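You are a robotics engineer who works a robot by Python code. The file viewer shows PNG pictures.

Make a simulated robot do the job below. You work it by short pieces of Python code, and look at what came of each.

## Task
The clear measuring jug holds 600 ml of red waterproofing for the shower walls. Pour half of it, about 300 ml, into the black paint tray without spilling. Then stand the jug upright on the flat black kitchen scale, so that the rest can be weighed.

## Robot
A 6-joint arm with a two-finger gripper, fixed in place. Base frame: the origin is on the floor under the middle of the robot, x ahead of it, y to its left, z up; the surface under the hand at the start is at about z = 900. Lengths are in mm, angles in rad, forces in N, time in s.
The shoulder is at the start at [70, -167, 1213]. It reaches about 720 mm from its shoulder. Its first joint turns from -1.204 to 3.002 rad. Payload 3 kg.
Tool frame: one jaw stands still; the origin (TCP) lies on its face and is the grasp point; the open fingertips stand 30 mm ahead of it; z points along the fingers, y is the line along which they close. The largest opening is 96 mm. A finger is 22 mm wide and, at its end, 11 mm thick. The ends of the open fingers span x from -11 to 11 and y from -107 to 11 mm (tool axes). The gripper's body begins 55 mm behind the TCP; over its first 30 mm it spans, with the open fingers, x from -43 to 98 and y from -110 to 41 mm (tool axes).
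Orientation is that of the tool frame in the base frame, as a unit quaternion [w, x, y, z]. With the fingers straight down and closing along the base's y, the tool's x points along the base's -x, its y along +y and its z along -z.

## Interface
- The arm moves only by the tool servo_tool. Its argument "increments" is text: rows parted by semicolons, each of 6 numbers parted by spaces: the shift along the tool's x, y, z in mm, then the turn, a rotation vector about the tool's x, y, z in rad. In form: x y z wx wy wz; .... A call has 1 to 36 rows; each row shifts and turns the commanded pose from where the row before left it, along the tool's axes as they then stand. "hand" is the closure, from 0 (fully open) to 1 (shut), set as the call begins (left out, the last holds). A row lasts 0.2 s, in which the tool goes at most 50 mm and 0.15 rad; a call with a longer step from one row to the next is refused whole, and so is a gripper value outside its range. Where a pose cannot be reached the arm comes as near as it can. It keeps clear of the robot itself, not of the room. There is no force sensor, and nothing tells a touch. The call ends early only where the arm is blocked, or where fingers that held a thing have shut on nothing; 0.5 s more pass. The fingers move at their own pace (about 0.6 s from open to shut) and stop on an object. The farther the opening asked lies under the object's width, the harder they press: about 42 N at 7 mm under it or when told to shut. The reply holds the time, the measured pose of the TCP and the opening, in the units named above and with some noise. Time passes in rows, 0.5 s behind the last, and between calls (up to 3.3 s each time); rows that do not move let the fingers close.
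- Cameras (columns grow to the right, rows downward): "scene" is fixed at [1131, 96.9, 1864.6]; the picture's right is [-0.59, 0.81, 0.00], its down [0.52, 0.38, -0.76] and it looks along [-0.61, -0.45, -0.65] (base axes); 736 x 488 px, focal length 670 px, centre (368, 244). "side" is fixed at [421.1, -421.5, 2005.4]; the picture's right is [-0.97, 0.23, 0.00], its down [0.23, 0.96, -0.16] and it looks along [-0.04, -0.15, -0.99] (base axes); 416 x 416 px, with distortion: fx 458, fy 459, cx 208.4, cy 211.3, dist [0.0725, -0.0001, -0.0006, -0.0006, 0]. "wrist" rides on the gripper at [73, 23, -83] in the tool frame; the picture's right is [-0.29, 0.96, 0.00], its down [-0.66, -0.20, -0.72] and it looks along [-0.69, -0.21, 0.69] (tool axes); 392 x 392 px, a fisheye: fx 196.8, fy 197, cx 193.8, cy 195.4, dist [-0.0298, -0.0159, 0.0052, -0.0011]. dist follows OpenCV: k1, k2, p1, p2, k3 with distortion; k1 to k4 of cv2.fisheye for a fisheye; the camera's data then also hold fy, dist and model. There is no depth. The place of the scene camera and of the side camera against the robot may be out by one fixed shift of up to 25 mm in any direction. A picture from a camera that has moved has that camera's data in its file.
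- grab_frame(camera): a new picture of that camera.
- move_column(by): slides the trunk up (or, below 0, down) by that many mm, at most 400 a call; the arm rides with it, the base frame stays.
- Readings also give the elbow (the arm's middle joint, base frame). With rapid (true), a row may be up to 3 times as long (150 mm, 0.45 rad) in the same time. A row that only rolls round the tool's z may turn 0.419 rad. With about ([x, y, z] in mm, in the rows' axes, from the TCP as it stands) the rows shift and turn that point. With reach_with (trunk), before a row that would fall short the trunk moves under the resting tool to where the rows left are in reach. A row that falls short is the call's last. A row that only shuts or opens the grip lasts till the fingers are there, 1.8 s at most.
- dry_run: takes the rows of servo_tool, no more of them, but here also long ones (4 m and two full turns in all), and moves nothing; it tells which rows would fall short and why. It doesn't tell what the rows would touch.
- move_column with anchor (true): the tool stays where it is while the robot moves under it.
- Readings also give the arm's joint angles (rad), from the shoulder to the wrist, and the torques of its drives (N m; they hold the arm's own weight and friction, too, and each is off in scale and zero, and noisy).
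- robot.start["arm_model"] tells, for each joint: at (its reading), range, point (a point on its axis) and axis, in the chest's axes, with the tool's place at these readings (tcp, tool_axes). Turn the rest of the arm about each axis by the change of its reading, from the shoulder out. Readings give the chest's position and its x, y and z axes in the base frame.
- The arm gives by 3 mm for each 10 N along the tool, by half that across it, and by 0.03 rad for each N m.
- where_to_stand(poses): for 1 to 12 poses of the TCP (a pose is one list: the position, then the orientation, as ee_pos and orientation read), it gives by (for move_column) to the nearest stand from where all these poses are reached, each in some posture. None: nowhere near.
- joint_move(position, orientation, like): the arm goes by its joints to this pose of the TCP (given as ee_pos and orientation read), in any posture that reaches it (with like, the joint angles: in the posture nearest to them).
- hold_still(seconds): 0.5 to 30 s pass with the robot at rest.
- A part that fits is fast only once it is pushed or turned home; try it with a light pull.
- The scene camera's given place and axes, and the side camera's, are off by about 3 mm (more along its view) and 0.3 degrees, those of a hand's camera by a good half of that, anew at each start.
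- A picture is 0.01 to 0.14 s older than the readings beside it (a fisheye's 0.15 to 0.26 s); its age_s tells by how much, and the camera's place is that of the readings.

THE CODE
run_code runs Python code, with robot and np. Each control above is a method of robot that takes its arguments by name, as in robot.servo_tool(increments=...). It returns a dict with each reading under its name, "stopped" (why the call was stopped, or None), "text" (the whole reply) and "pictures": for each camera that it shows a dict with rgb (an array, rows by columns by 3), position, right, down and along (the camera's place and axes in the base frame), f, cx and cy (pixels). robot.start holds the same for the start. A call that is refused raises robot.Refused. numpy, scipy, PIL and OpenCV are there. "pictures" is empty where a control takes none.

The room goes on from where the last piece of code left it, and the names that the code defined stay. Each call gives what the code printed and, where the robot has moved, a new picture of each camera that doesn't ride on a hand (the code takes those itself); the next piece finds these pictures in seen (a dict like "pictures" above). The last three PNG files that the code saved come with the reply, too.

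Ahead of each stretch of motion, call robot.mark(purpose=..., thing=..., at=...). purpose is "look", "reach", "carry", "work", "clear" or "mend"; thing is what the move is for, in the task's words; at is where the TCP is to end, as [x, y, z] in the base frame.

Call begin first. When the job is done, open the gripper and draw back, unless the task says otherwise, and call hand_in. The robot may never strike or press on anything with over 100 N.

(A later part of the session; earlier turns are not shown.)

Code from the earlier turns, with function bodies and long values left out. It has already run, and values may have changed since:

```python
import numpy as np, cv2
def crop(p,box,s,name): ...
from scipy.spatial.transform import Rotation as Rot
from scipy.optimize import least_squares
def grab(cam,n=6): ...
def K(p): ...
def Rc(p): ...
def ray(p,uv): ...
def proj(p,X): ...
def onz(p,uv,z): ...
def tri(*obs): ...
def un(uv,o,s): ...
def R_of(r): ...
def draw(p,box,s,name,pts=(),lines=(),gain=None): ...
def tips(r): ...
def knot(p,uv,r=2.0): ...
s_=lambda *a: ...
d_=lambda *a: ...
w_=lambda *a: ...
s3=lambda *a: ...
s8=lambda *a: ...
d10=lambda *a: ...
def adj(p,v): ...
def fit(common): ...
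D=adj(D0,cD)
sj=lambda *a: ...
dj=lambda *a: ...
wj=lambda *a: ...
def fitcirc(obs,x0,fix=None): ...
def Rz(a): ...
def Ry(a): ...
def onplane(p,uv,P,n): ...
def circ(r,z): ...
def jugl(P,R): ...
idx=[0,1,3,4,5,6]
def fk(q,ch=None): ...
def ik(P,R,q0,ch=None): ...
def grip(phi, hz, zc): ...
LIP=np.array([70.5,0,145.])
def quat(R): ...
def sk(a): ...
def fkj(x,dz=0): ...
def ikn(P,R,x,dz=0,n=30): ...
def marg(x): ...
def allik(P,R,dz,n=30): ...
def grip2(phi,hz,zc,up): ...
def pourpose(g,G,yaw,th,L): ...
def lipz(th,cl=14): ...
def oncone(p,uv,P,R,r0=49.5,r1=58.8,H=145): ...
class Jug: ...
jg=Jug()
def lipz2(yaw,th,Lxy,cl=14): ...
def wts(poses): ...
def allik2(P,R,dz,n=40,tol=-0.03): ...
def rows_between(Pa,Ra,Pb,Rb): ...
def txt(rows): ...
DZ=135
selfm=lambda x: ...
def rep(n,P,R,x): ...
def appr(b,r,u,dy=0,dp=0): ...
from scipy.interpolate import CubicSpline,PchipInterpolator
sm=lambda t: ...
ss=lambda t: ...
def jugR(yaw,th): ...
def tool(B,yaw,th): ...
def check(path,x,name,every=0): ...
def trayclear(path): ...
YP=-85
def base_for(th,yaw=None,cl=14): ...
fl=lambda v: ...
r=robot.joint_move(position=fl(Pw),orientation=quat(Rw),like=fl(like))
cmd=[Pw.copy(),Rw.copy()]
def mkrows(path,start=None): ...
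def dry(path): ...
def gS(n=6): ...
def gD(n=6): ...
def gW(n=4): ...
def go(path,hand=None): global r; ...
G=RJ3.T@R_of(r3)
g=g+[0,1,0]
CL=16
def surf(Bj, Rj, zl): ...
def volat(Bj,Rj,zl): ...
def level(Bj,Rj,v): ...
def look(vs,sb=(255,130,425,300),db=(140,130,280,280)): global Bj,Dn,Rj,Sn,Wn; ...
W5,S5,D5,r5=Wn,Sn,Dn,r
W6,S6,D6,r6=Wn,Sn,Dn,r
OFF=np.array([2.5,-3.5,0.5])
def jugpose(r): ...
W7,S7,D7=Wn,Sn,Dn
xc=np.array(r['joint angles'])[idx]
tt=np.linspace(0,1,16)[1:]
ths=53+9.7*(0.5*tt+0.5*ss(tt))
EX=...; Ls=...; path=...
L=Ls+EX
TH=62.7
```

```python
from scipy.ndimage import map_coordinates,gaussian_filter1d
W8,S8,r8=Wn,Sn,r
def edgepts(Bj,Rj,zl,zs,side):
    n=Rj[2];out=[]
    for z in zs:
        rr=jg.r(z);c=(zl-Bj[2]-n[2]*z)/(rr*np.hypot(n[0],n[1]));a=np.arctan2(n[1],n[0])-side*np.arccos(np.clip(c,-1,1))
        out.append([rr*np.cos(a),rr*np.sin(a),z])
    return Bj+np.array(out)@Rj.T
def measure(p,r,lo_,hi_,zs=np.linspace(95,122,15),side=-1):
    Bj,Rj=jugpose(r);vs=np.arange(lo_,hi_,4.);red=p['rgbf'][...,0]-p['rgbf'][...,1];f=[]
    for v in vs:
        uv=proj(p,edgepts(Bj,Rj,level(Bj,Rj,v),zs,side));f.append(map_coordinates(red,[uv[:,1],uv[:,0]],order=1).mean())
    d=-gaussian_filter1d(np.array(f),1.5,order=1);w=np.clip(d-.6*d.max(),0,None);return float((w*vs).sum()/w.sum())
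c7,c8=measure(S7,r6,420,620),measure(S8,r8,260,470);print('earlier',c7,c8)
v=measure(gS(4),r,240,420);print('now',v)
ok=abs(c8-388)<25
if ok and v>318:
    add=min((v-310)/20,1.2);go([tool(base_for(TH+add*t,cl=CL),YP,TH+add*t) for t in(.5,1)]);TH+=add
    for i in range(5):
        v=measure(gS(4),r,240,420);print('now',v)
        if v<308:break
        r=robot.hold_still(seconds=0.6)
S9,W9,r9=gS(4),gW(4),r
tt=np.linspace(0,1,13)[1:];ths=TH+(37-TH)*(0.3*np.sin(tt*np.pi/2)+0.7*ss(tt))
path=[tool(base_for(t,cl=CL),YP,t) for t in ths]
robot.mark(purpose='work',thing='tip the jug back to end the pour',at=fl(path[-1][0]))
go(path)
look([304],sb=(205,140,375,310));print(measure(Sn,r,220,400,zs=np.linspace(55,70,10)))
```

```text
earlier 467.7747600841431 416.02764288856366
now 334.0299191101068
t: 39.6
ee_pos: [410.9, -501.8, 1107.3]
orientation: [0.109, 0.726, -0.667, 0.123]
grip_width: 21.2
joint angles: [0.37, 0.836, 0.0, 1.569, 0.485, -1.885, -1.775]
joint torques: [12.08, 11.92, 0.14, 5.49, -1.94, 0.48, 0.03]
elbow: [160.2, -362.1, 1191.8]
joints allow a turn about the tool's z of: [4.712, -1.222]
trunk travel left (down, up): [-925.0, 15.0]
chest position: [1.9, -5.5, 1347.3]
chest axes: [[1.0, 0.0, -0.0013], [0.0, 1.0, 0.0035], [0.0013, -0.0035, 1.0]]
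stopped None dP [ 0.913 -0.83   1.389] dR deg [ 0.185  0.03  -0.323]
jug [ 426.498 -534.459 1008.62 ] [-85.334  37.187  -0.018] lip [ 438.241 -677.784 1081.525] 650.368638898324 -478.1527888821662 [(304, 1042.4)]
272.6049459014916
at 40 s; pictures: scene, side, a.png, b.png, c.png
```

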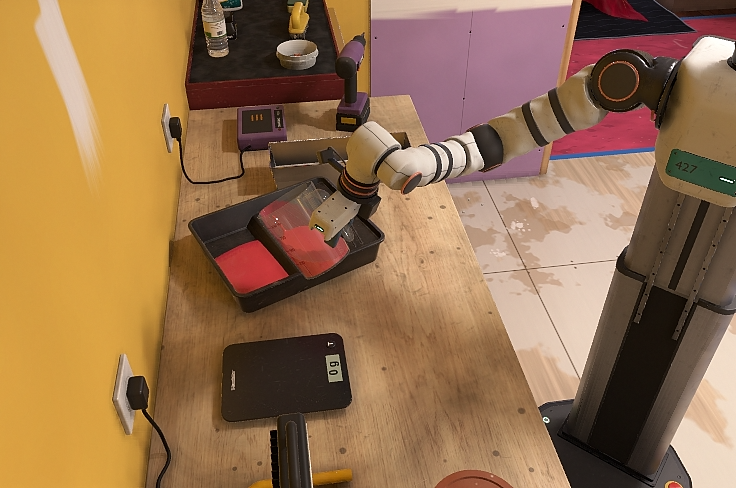

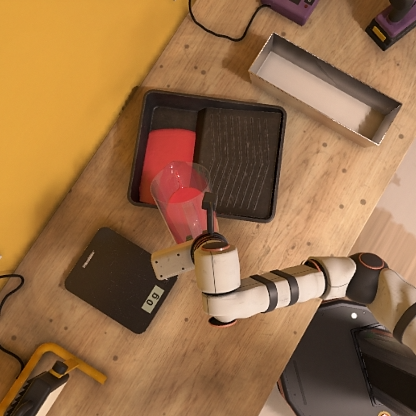

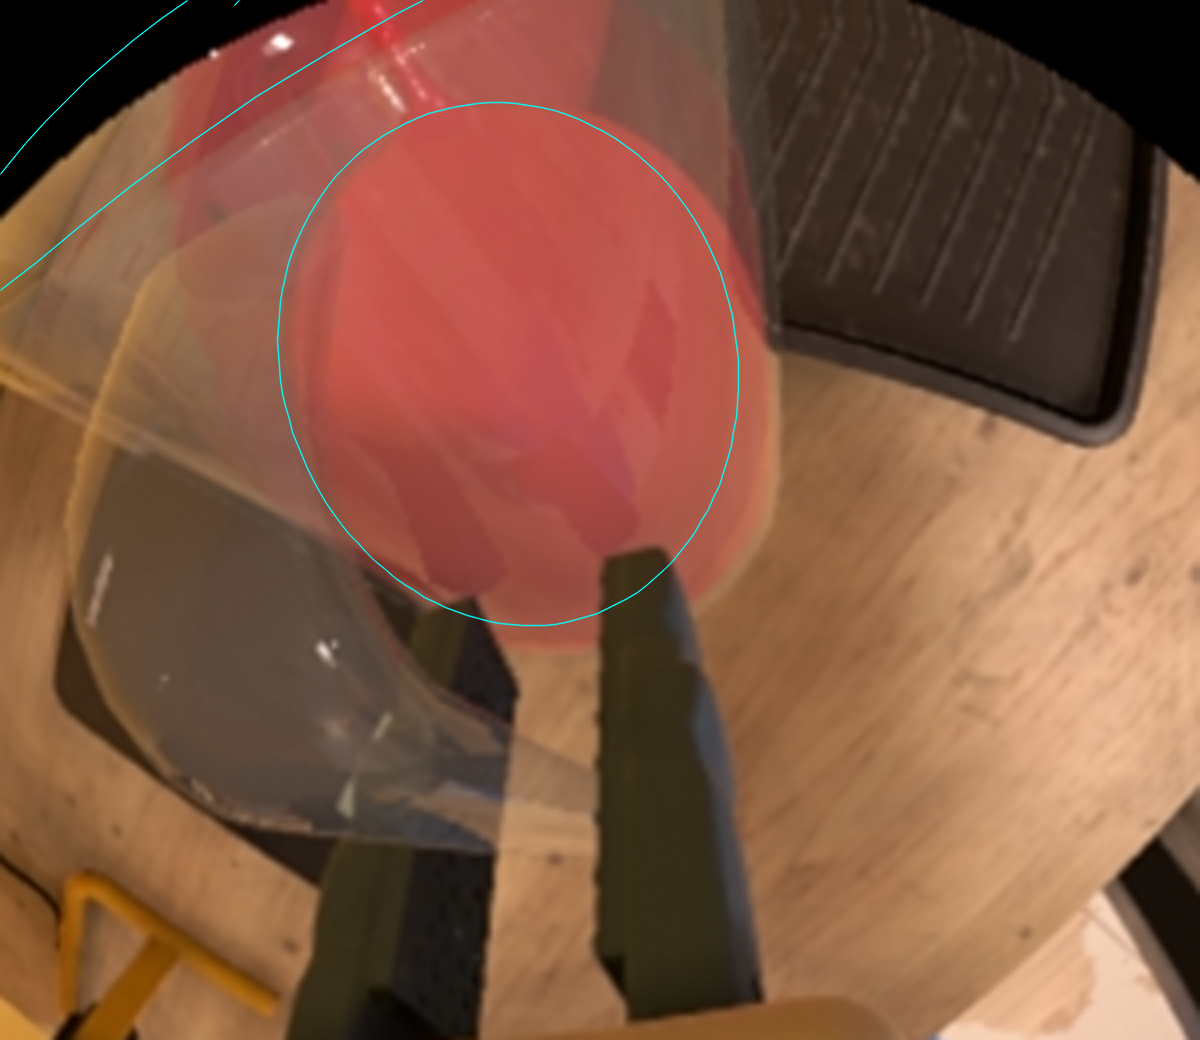

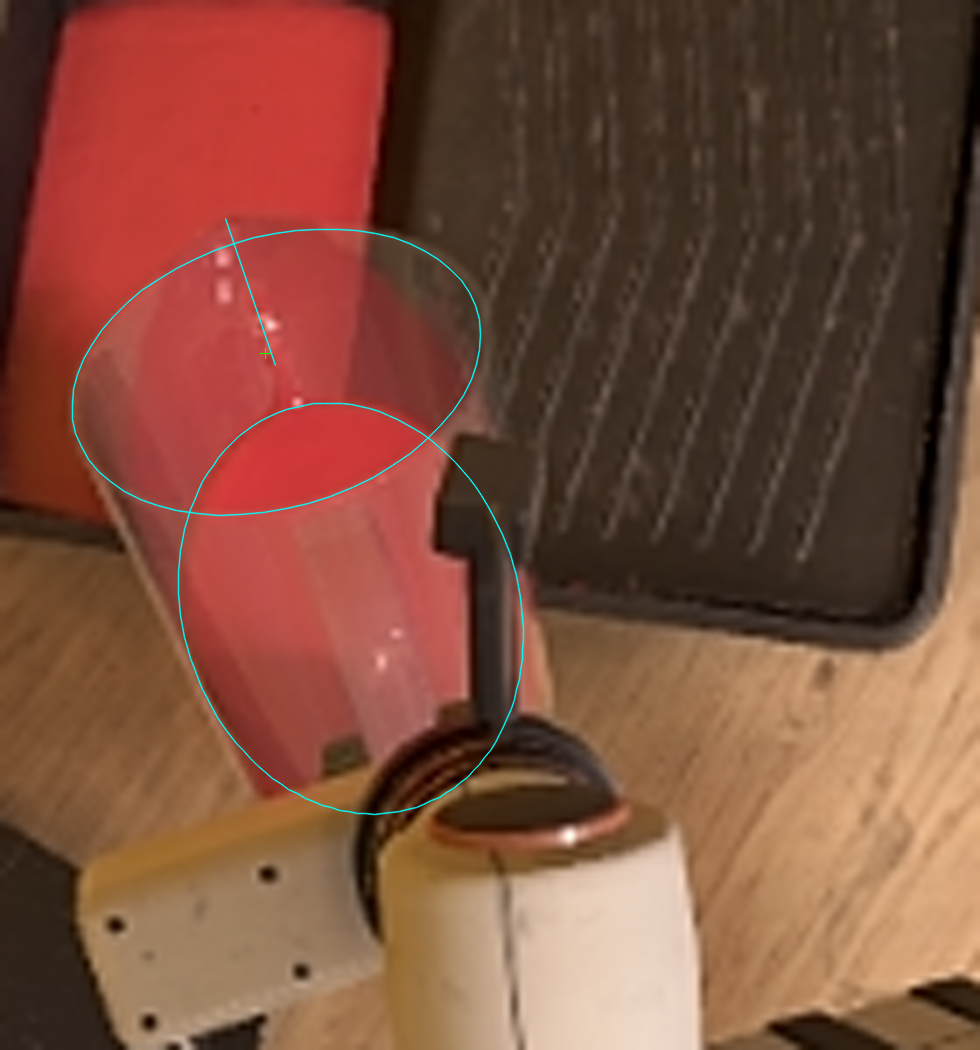

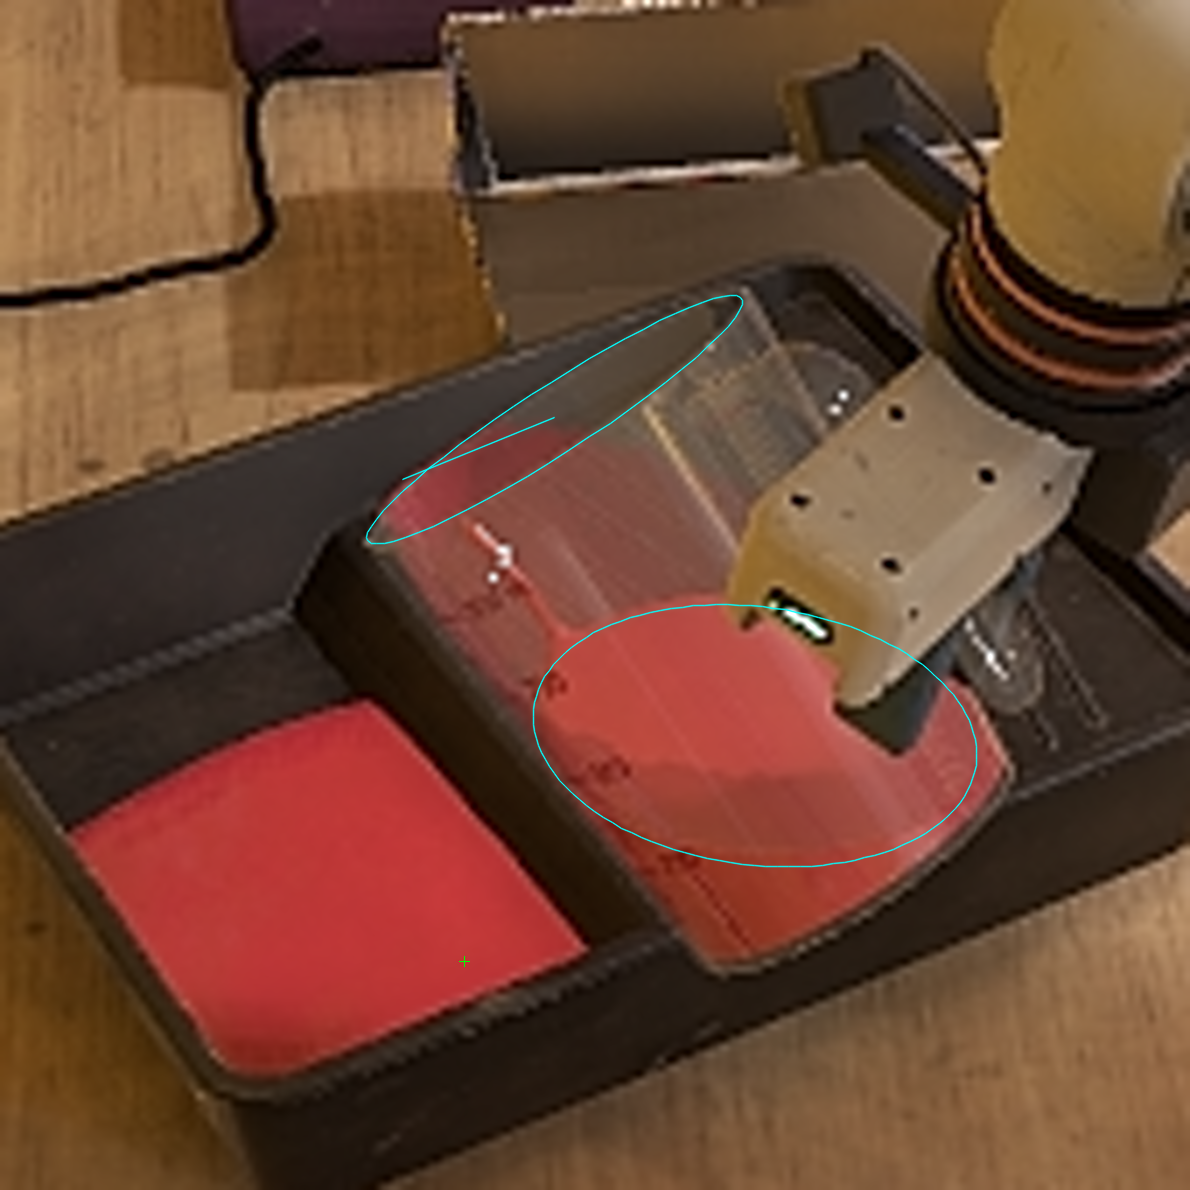

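```python
r10=r;S10,D10,W10=gS(10),gD(10),gW(10)
draw(S5,(255,180,365,295),10,'a.png',gain=1.5)
draw(S10,(250,172,360,287),10,'b.png',gain=1.5)
def rr(p): # mean pose from the wrist camera's data
    return p['position']
print(rr(W5),rr(W10),np.array(r10['ee_pos'])-r5['ee_pos'])
print('far ref',measure(S5,r5,520,720,zs=np.linspace(95,115,10),side=1),'far now',measure(S10,r10,220,420,zs=np.linspace(62,78,10),side=1))
print('side ref',measure(D5,r5,560,720,zs=np.linspace(100,112,10),side=1),measure(D5,r5,560,720,zs=np.linspace(100,112,10),side=-1))
print('side now',measure(D10,r10,260,420,zs=np.linspace(66,76,10),side=1),measure(D10,r10,260,420,zs=np.linspace(66,76,10),side=-1))
print('during',measure(S7,r6,420,620,side=1),measure(S8,r8,260,470,side=1),measure(S9,r9,240,420,side=1))
a=np.hstack([W5['rgbf'][0:175,70:245],W10['rgbf'][0:175,70:245]])
draw({'rgbf':a},(0,0,350,175),5,'c.png',gain=1.5)
```

```text
[ 391.943 -530.86  1196.085] [ 389.017 -544.458 1209.365] [ -0.5 -14.3  13.9]
far ref 563.2415321747134 far now 265.06568038135265
side ref 588.7973373234975 615.2415046882394
side now 290.4625765652341 325.7398325573584
during 447.2665958746389 281.9351769001922 260.7376899035319
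at 41 s; pictures: a.png, b.png, c.png
```

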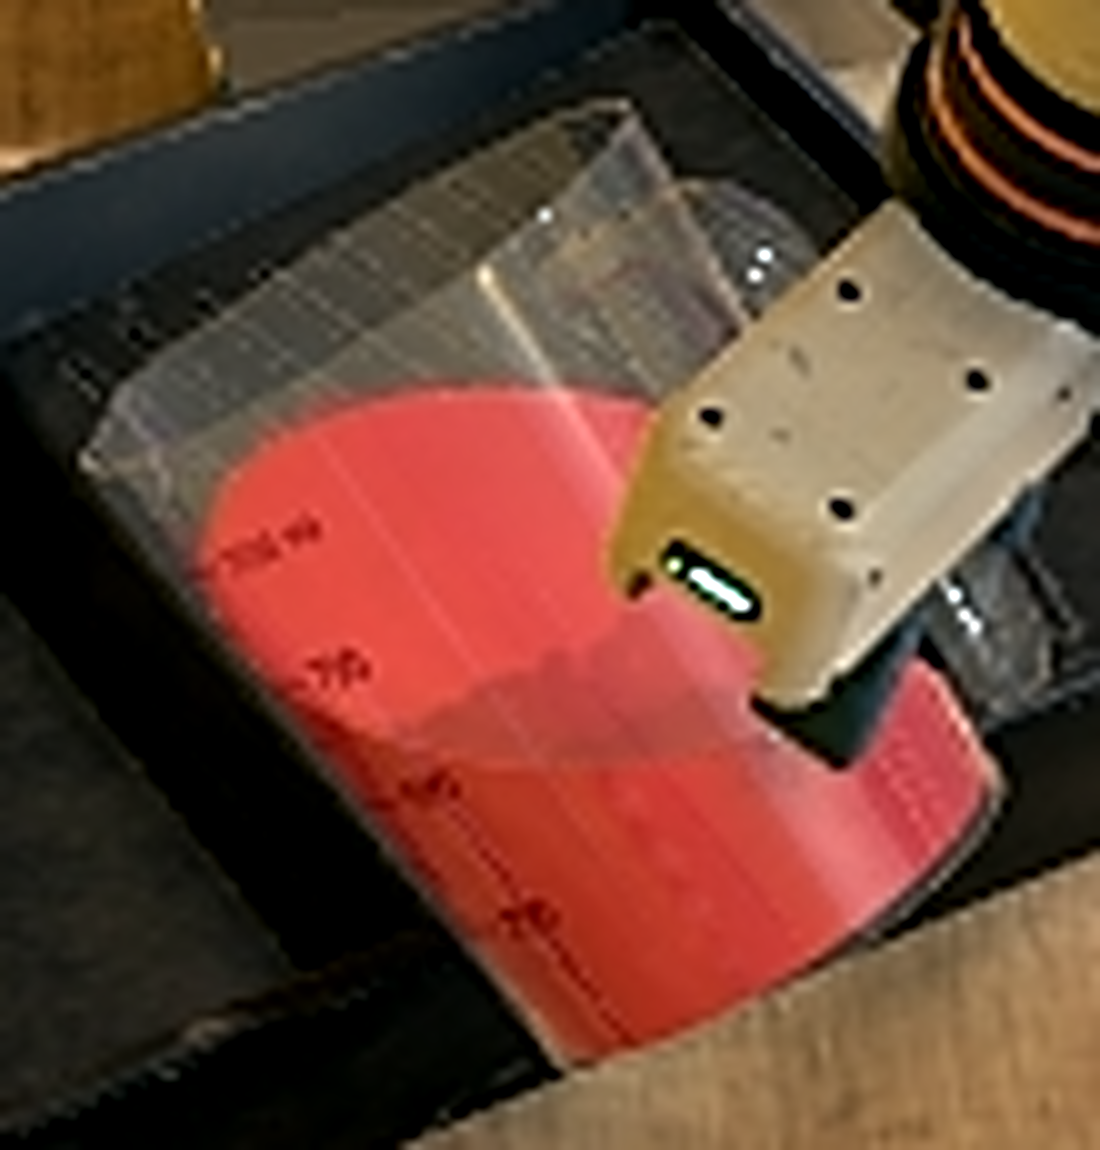

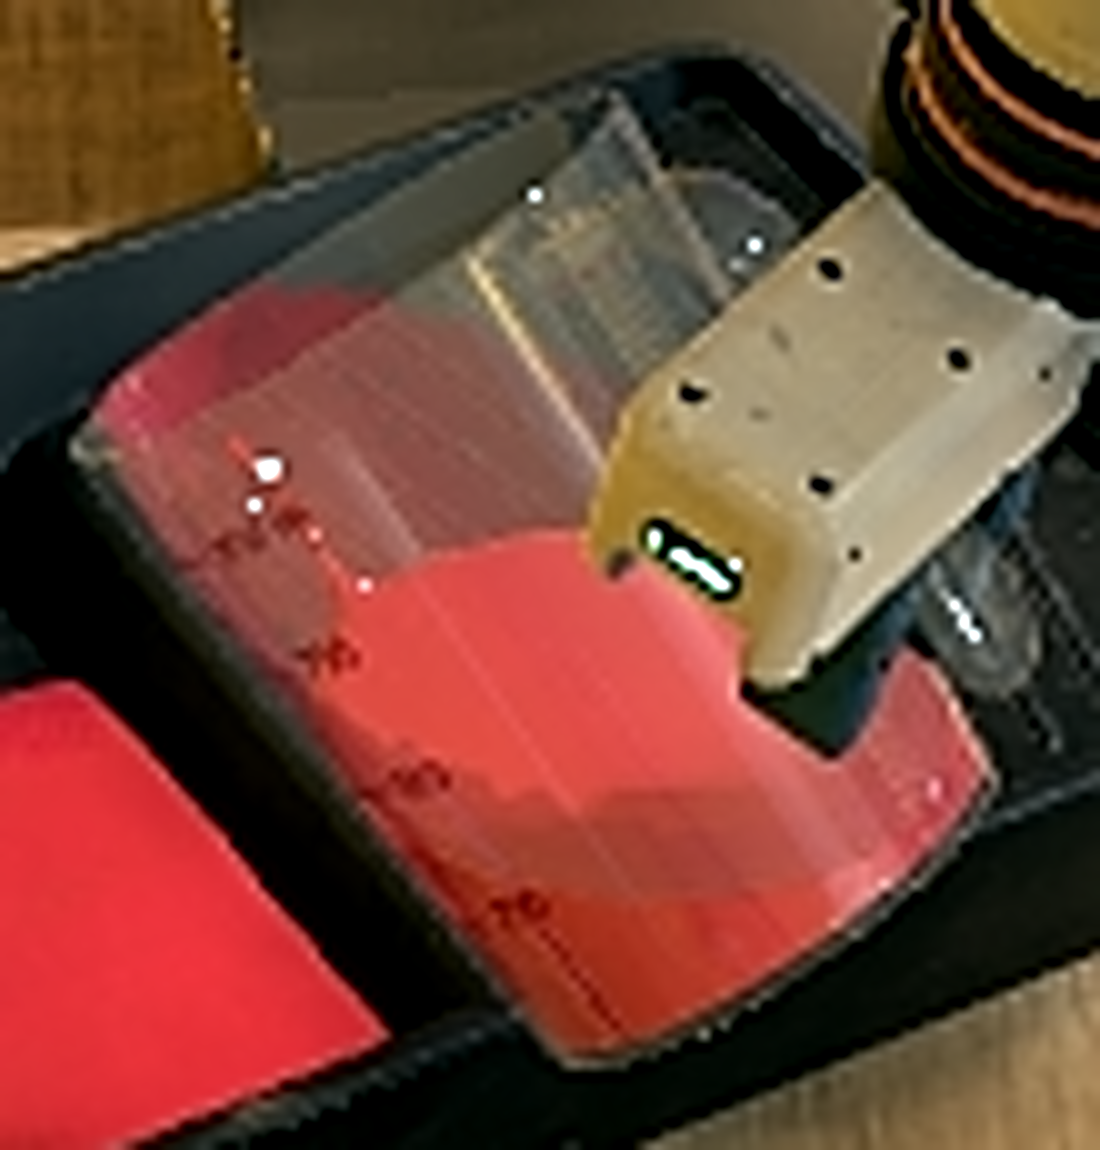

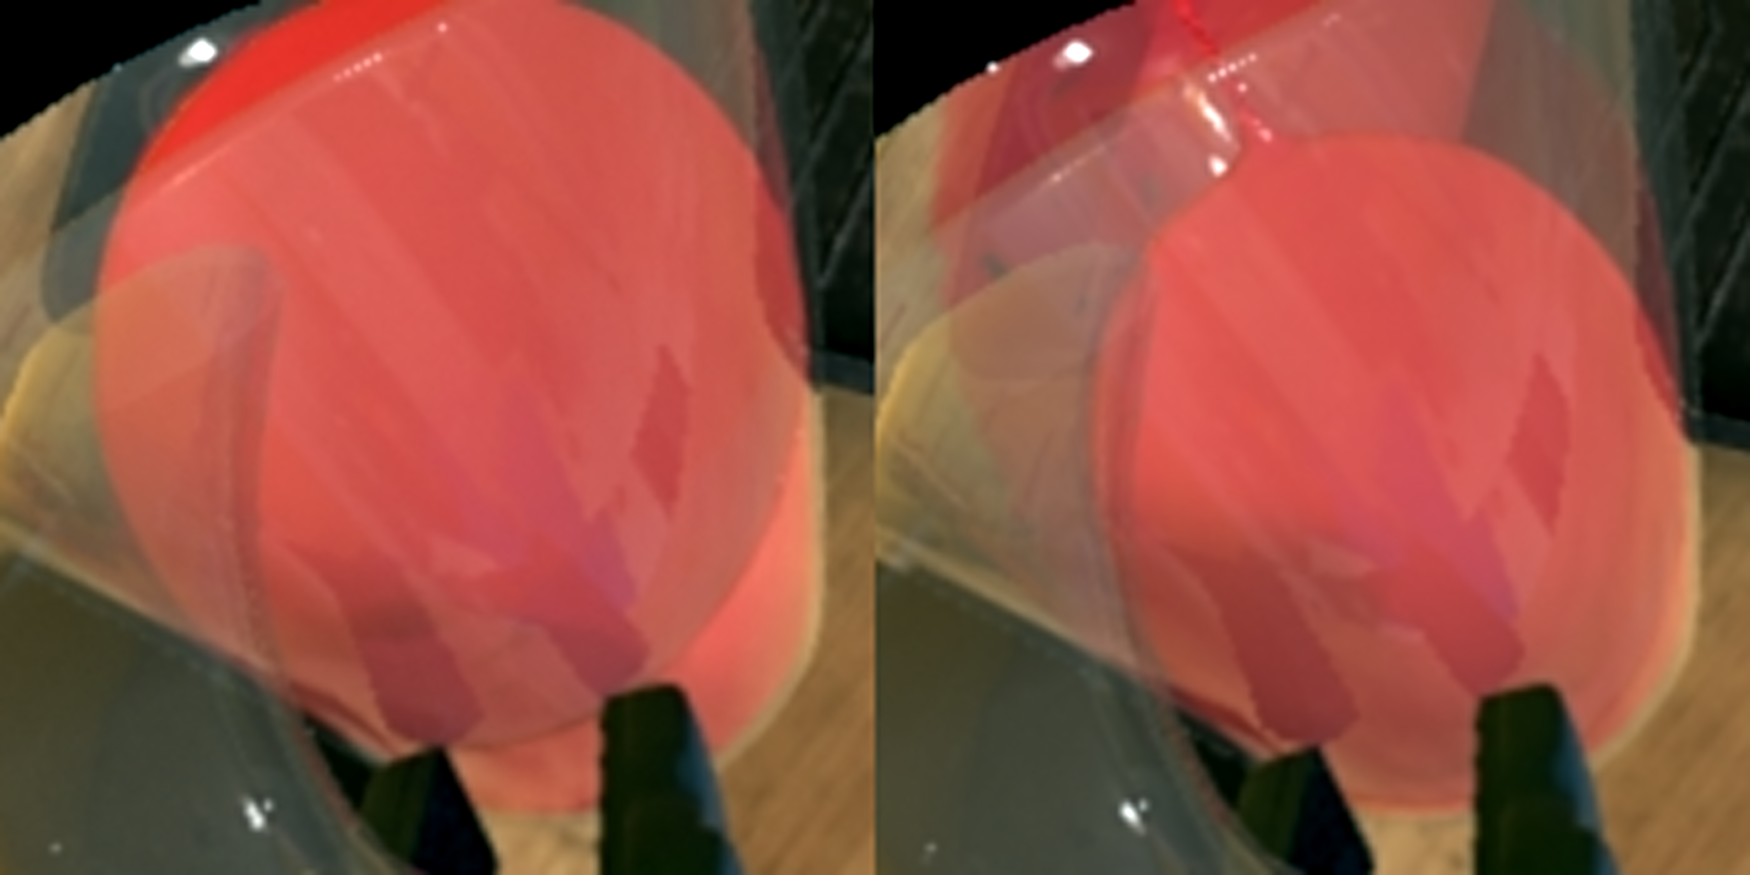

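```python
print('scene far ref',measure(S5,r5,520,720,zs=np.linspace(100,118,10),side=-1),'now',measure(S10,r10,220,420,zs=np.linspace(70,78,10),side=-1))
# wrist: jug is fixed in the camera; same tilt in both pictures
wa=[un(u,(70,0),5) for u in[(260,30),(180,105),(125,200),(98,320),(108,440),(150,560),(560,5),(660,70),(745,170),(790,290),(790,450),(755,550),(690,640),(560,735),(480,750)]]
wb=[un((u[0]-875,u[1]),(70,0),5) for u in[(1350,132),(1430,136),(1520,170),(1600,255),(1650,360),(1220,175),(1160,232),(1115,310),(1092,420),(1105,540),(1668,560),(1645,650),(1590,730)]]
Bj,Rj=jugpose(r5);Bj=Bj-OFF
def res(x):
    B=Bj+x[:3];o=[]
    for us,v in((wa,608),(wb,x[3])):
        zl=level(B,Rj,v)
        for u in us: X=(onz(W5,u,zl)-B)@Rj;o.append(np.hypot(*X[:2])-jg.r(X[2]))
    return np.r_[o,x[:3]/10]
o=least_squares(res,[0,0,0,310.],diff_step=None,x_scale=[1,1,1,10]);print(o.x,o.fun.round(1))
sa=[un(u,(255,180),10) for u in[(200,560),(230,480),(320,410),(470,385),(620,397),(330,715),(430,755),(560,772),(690,760)]]
sb=[un(u,(250,172),10) for u in[(315,690),(340,615),(430,555),(560,528),(400,815),(500,872),(620,898),(720,903),(810,888)]]
def res2(x):
    o=[]
    for us,v,rx in((sa,608,r5),(sb,x[3],r10)):
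        B,R=jugpose(rx);B=B+x[:3];zl=level(B,R,v)
        for u in us: X=(onz(S5,u,zl)-B)@R;o.append(np.hypot(*X[:2])-jg.r(X[2]))
    return np.r_[o,x[:3]/5]
o=least_squares(res2,[0,0,0,310.],x_scale=[1,1,1,10]);print(o.x,o.fun.round(1))
```

```text
scene far ref 605.647594345438 now 323.7817331089005
[  0.967   0.143   1.376 323.115] [ 1.5  0.5 -0.2 -0.6 -0.6  0.5 -0.4 -1.4 -0.7 -0.1  0.4  0.2 -0.4  0.4
  0.2  0.3  0.9  1.5 -0.1 -1.1  0.1 -0.4 -0.6 -0.6 -0.1 -0.6  0.5  0.6
  0.1  0.   0.1]
[ -1.152   1.098   0.508 325.565] [ 1.2  0.2  0.9 -0.6 -0.3  1.1  1.1  0.  -0.7 -0.7 -0.2 -0.2  0.3 -1.9
 -0.7 -0.7  0.3  0.9 -0.2  0.2  0.1]
at 41 s; pictures: none, as the robot has not moved
```

```python
TH=63.8
tt=np.linspace(0,1,14)[1:];ths=37+(TH-37)*ss(tt)
path=[tool(base_for(t,cl=CL),YP,t) for t in ths];path+=[path[-1]]*3
d=dry(path);print(d,trayclear(path).min());assert d.startswith('every')
robot.mark(purpose='work',thing='pour the last 20 ml of the half into the black paint tray',at=fl(path[-1][0]))
go(path)
for i in range(4):
    S11=gS(6);v=measure(S11,r,240,420);print(r['t'],'level reading',v)
    if v<316:break
    r=robot.hold_still(seconds=0.5)
tt=np.linspace(0,1,13)[1:];ths=TH+(37-TH)*(0.3*np.sin(tt*np.pi/2)+0.7*ss(tt))
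path=[tool(base_for(t,cl=CL),YP,t) for t in ths]
robot.mark(purpose='work',thing='tip the jug back to end the pour',at=fl(path[-1][0]))
go(path)
look([304],sb=(205,140,375,310));print('left',measure(Sn,r,220,420,zs=np.linspace(68,76,10),side=-1))
draw(S11,(205,140,375,310),6,'b.png')
draw({'rgbf':np.hstack([W10['rgbf'][0:175,70:245],Wn['rgbf'][0:175,70:245]])},(0,0,350,175),5,'a.png',gain=1.5)
```

```text
every row is in reach 18.0
t: 44.1
ee_pos: [415.3, -532.3, 1107.8]
orientation: [-0.045, 0.734, -0.676, -0.047]
grip_width: 21.2
joint angles: [0.902, 0.812, 0.0, 0.81, 0.597, -1.92, -2.168]
joint torques: [13.06, 9.81, 0.1, 6.75, -0.91, 0.23, -0.01]
elbow: [229.0, -356.1, 1257.7]
joints allow a turn about the tool's z of: [5.061, -0.698]
trunk travel left (down, up): [-925.0, 15.0]
chest position: [2.1, -5.9, 1347.3]
chest axes: [[1.0, 0.0, -0.0015], [0.0, 1.0, 0.0038], [0.0015, -0.0038, 1.0]]
stopped None dP [ 2.674 -1.164 -0.394] dR deg [-0.249  0.249 -0.349]
44.1 level reading 309.17169425497593
t: 47.1
ee_pos: [409.6, -501.5, 1104.8]
orientation: [0.109, 0.727, -0.667, 0.121]
grip_width: 21.2
joint angles: [0.372, 0.834, 0.0, 1.567, 0.487, -1.887, -1.775]
joint torques: [12.0, 11.34, 0.04, 5.38, -2.06, 0.46, 0.03]
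elbow: [161.5, -360.6, 1192.5]
joints allow a turn about the tool's z of: [4.712, -1.222]
trunk travel left (down, up): [-925.0, 15.0]
chest position: [1.8, -5.6, 1347.3]
chest axes: [[1.0, 0.0, -0.0012], [0.0, 1.0, 0.0036], [0.0012, -0.0036, 1.0]]
stopped None dP [-0.387 -0.53  -1.111] dR deg [ 0.35   0.211 -0.272]
jug [ 424.911 -533.86  1005.996] [-85.41   37.367  -0.228] lip [ 437.012 -677.385 1078.449] 649.0780576997013 -478.2158932945483 [(304, 1039.7)]
left 304.925506405873
at 47 s; pictures: scene, side, c.png, b.png, a.png
```

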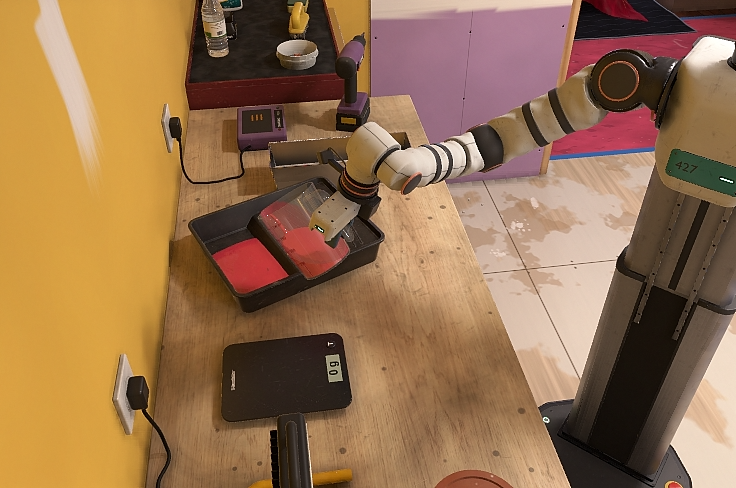

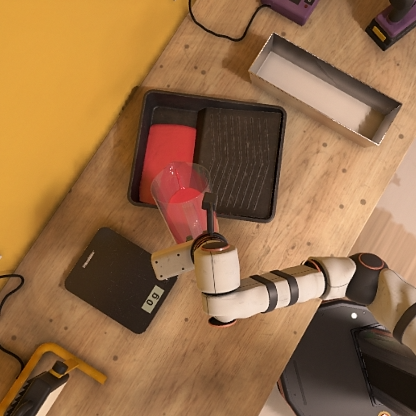

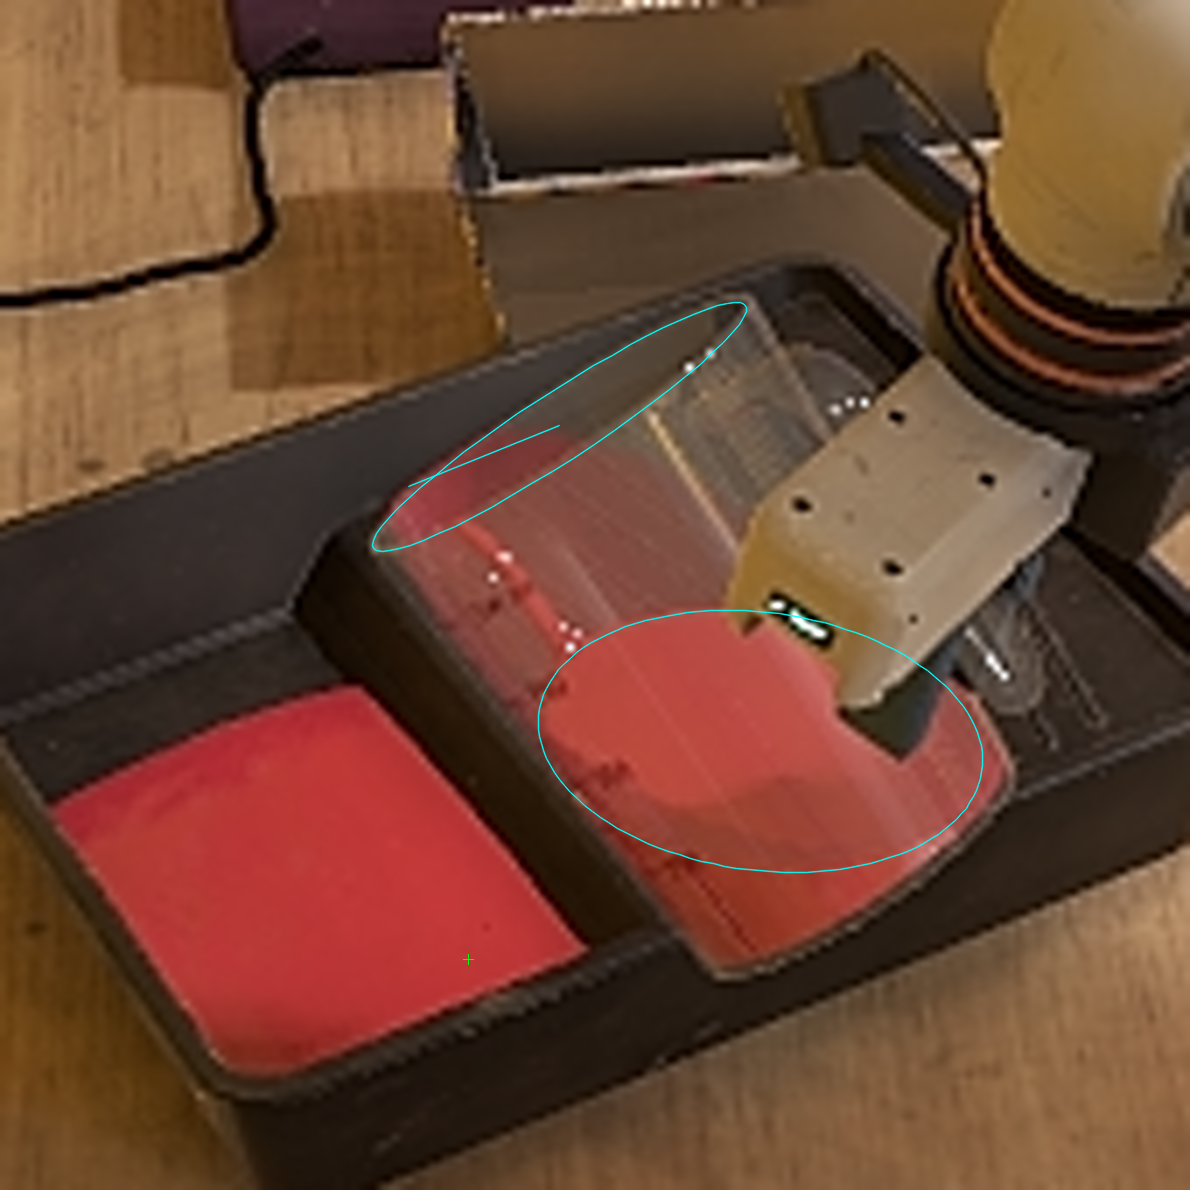

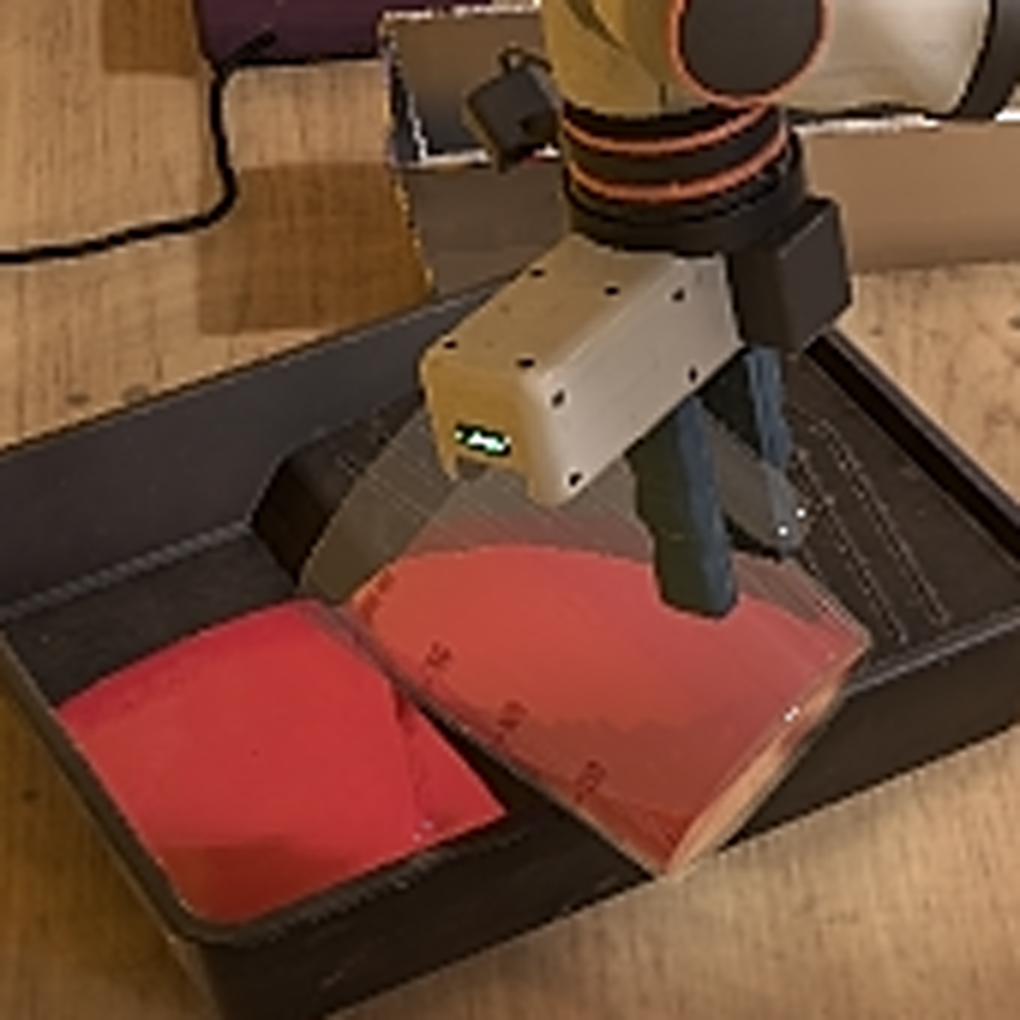

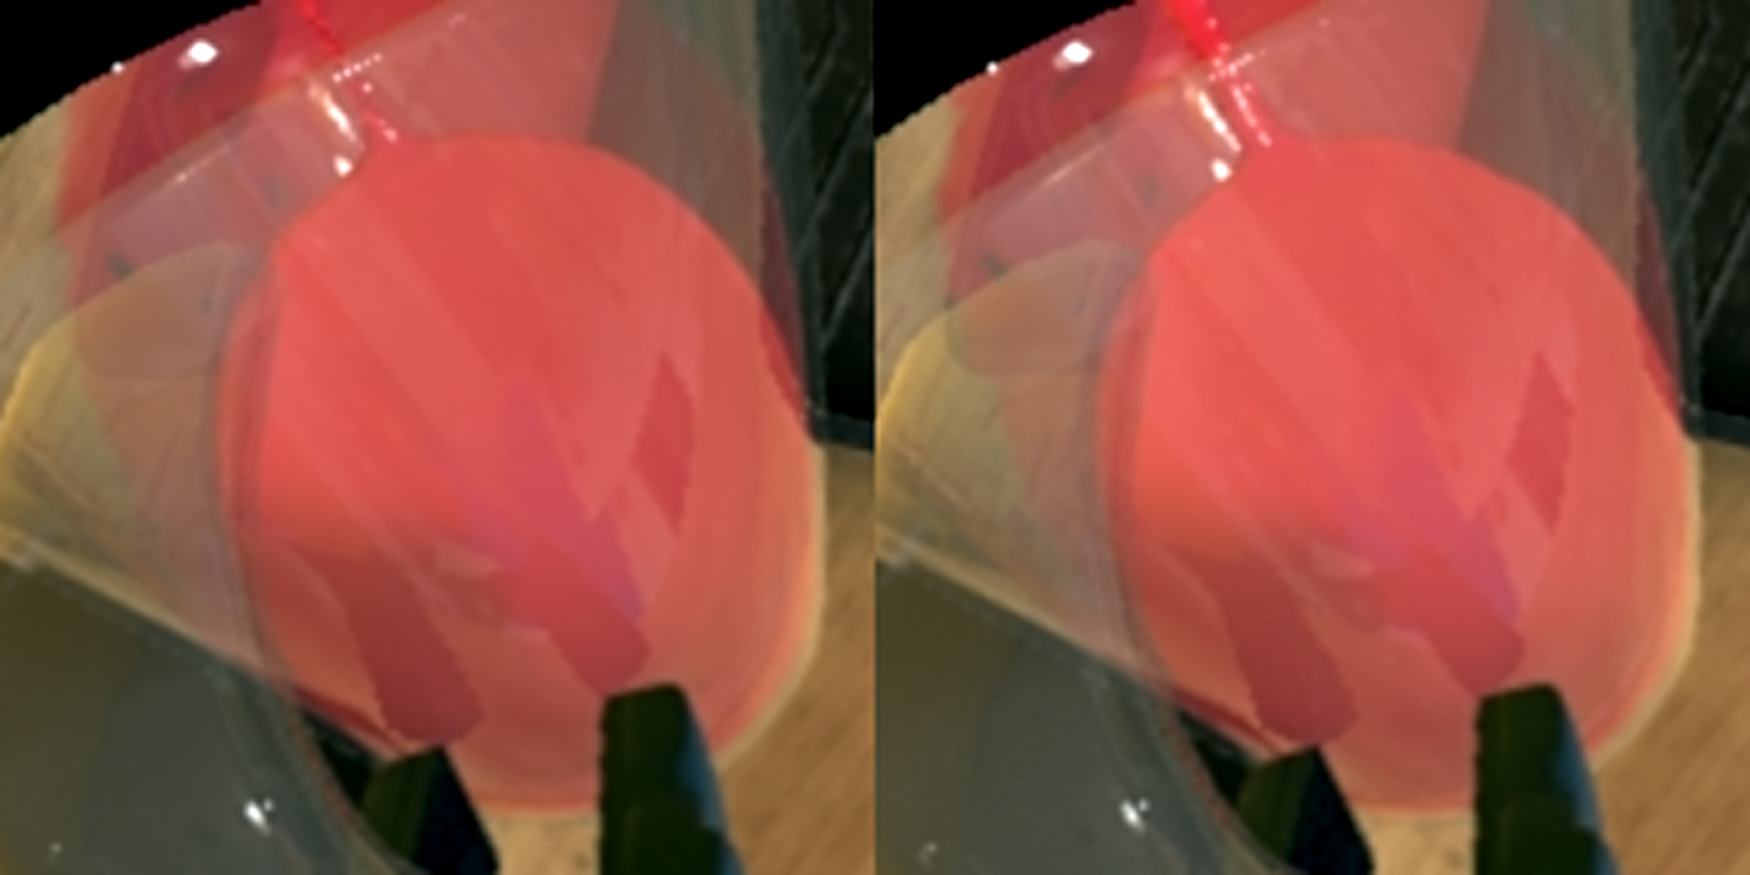

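```python
cs_=np.array([onz(D,d_(*u),917) for u in[(212,628),(513,815),(360,1055),(60,860)]]);print(cs_.mean(0))
SC=np.array([620,-479.,917]);YS=-50
Rj=cmd[1]@G.T;Ba=cmd[0]-Rj@g;B2=SC+[-2,1.5,12];TE=-0.6
tos=[tool(np.r_[(Ba+(B2-Ba)*ss(t*1.1))[:2],Ba[2]+(B2-Ba)[2]*ss((t-.35)/.65)],YP+(YS-YP)*ss(t*1.1),37+(TE-37)*ss(t*1.6)) for t in np.linspace(0,1,19)[1:]]
d=dry(tos);print(d,trayclear(tos));assert d.startswith('every')
robot.mark(purpose='carry',thing='clear measuring jug, onto the flat black kitchen scale',at=fl(tool(SC,YS,0)[0]))
go(tos)
OFF=np.zeros(3);Wn=gW(6);Sn=gS(6);Dn=gD(6);Bj,Rj=jugpose(r);print(Bj,np.degrees(Rot.from_matrix(Rj).as_euler('ZYX')))
draw(Wn,(60,0,320,300),4,'a.png',lines=jugl(Bj,Rj))
draw(Dn,(55,215,205,365),7,'b.png',lines=jugl(Bj,Rj))
draw(Sn,(210,260,390,430),7,'c.png',lines=jugl(Bj,Rj))
```

```text
[ 616.383 -476.288  917.   ]
every row is in reach [ 20.  22.  27.  33.  41.  49.  59.  67.  74.  82.  89.  97. 104. 109.
 113. 115. 115. 115.]
t: 53.3
ee_pos: [556.0, -420.8, 989.5]
orientation: [0.199, 0.798, -0.373, 0.428]
grip_width: 21.2
joint angles: [0.415, 0.218, 0.0, 0.965, -0.716, -0.796, -1.927]
joint torques: [14.85, 6.52, 0.05, 8.76, -1.94, 1.02, 0.19]
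elbow: [198.9, -224.9, 1122.1]
joints allow a turn about the tool's z of: [4.887, -1.047]
trunk travel left (down, up): [-925.0, 15.0]
chest position: [3.2, -4.5, 1348.0]
chest axes: [[1.0, 0.0, -0.0019], [0.0, 1.0, 0.0026], [0.0019, -0.0026, 1.0]]
stopped None dP [ 0.565 -1.213  0.582] dR deg [ 0.239  0.251 -0.447]
[ 617.849 -478.947  929.068] [-50.446  -0.256  -0.04 ]
at 53 s; pictures: scene, side, a.png, b.png, c.png
```

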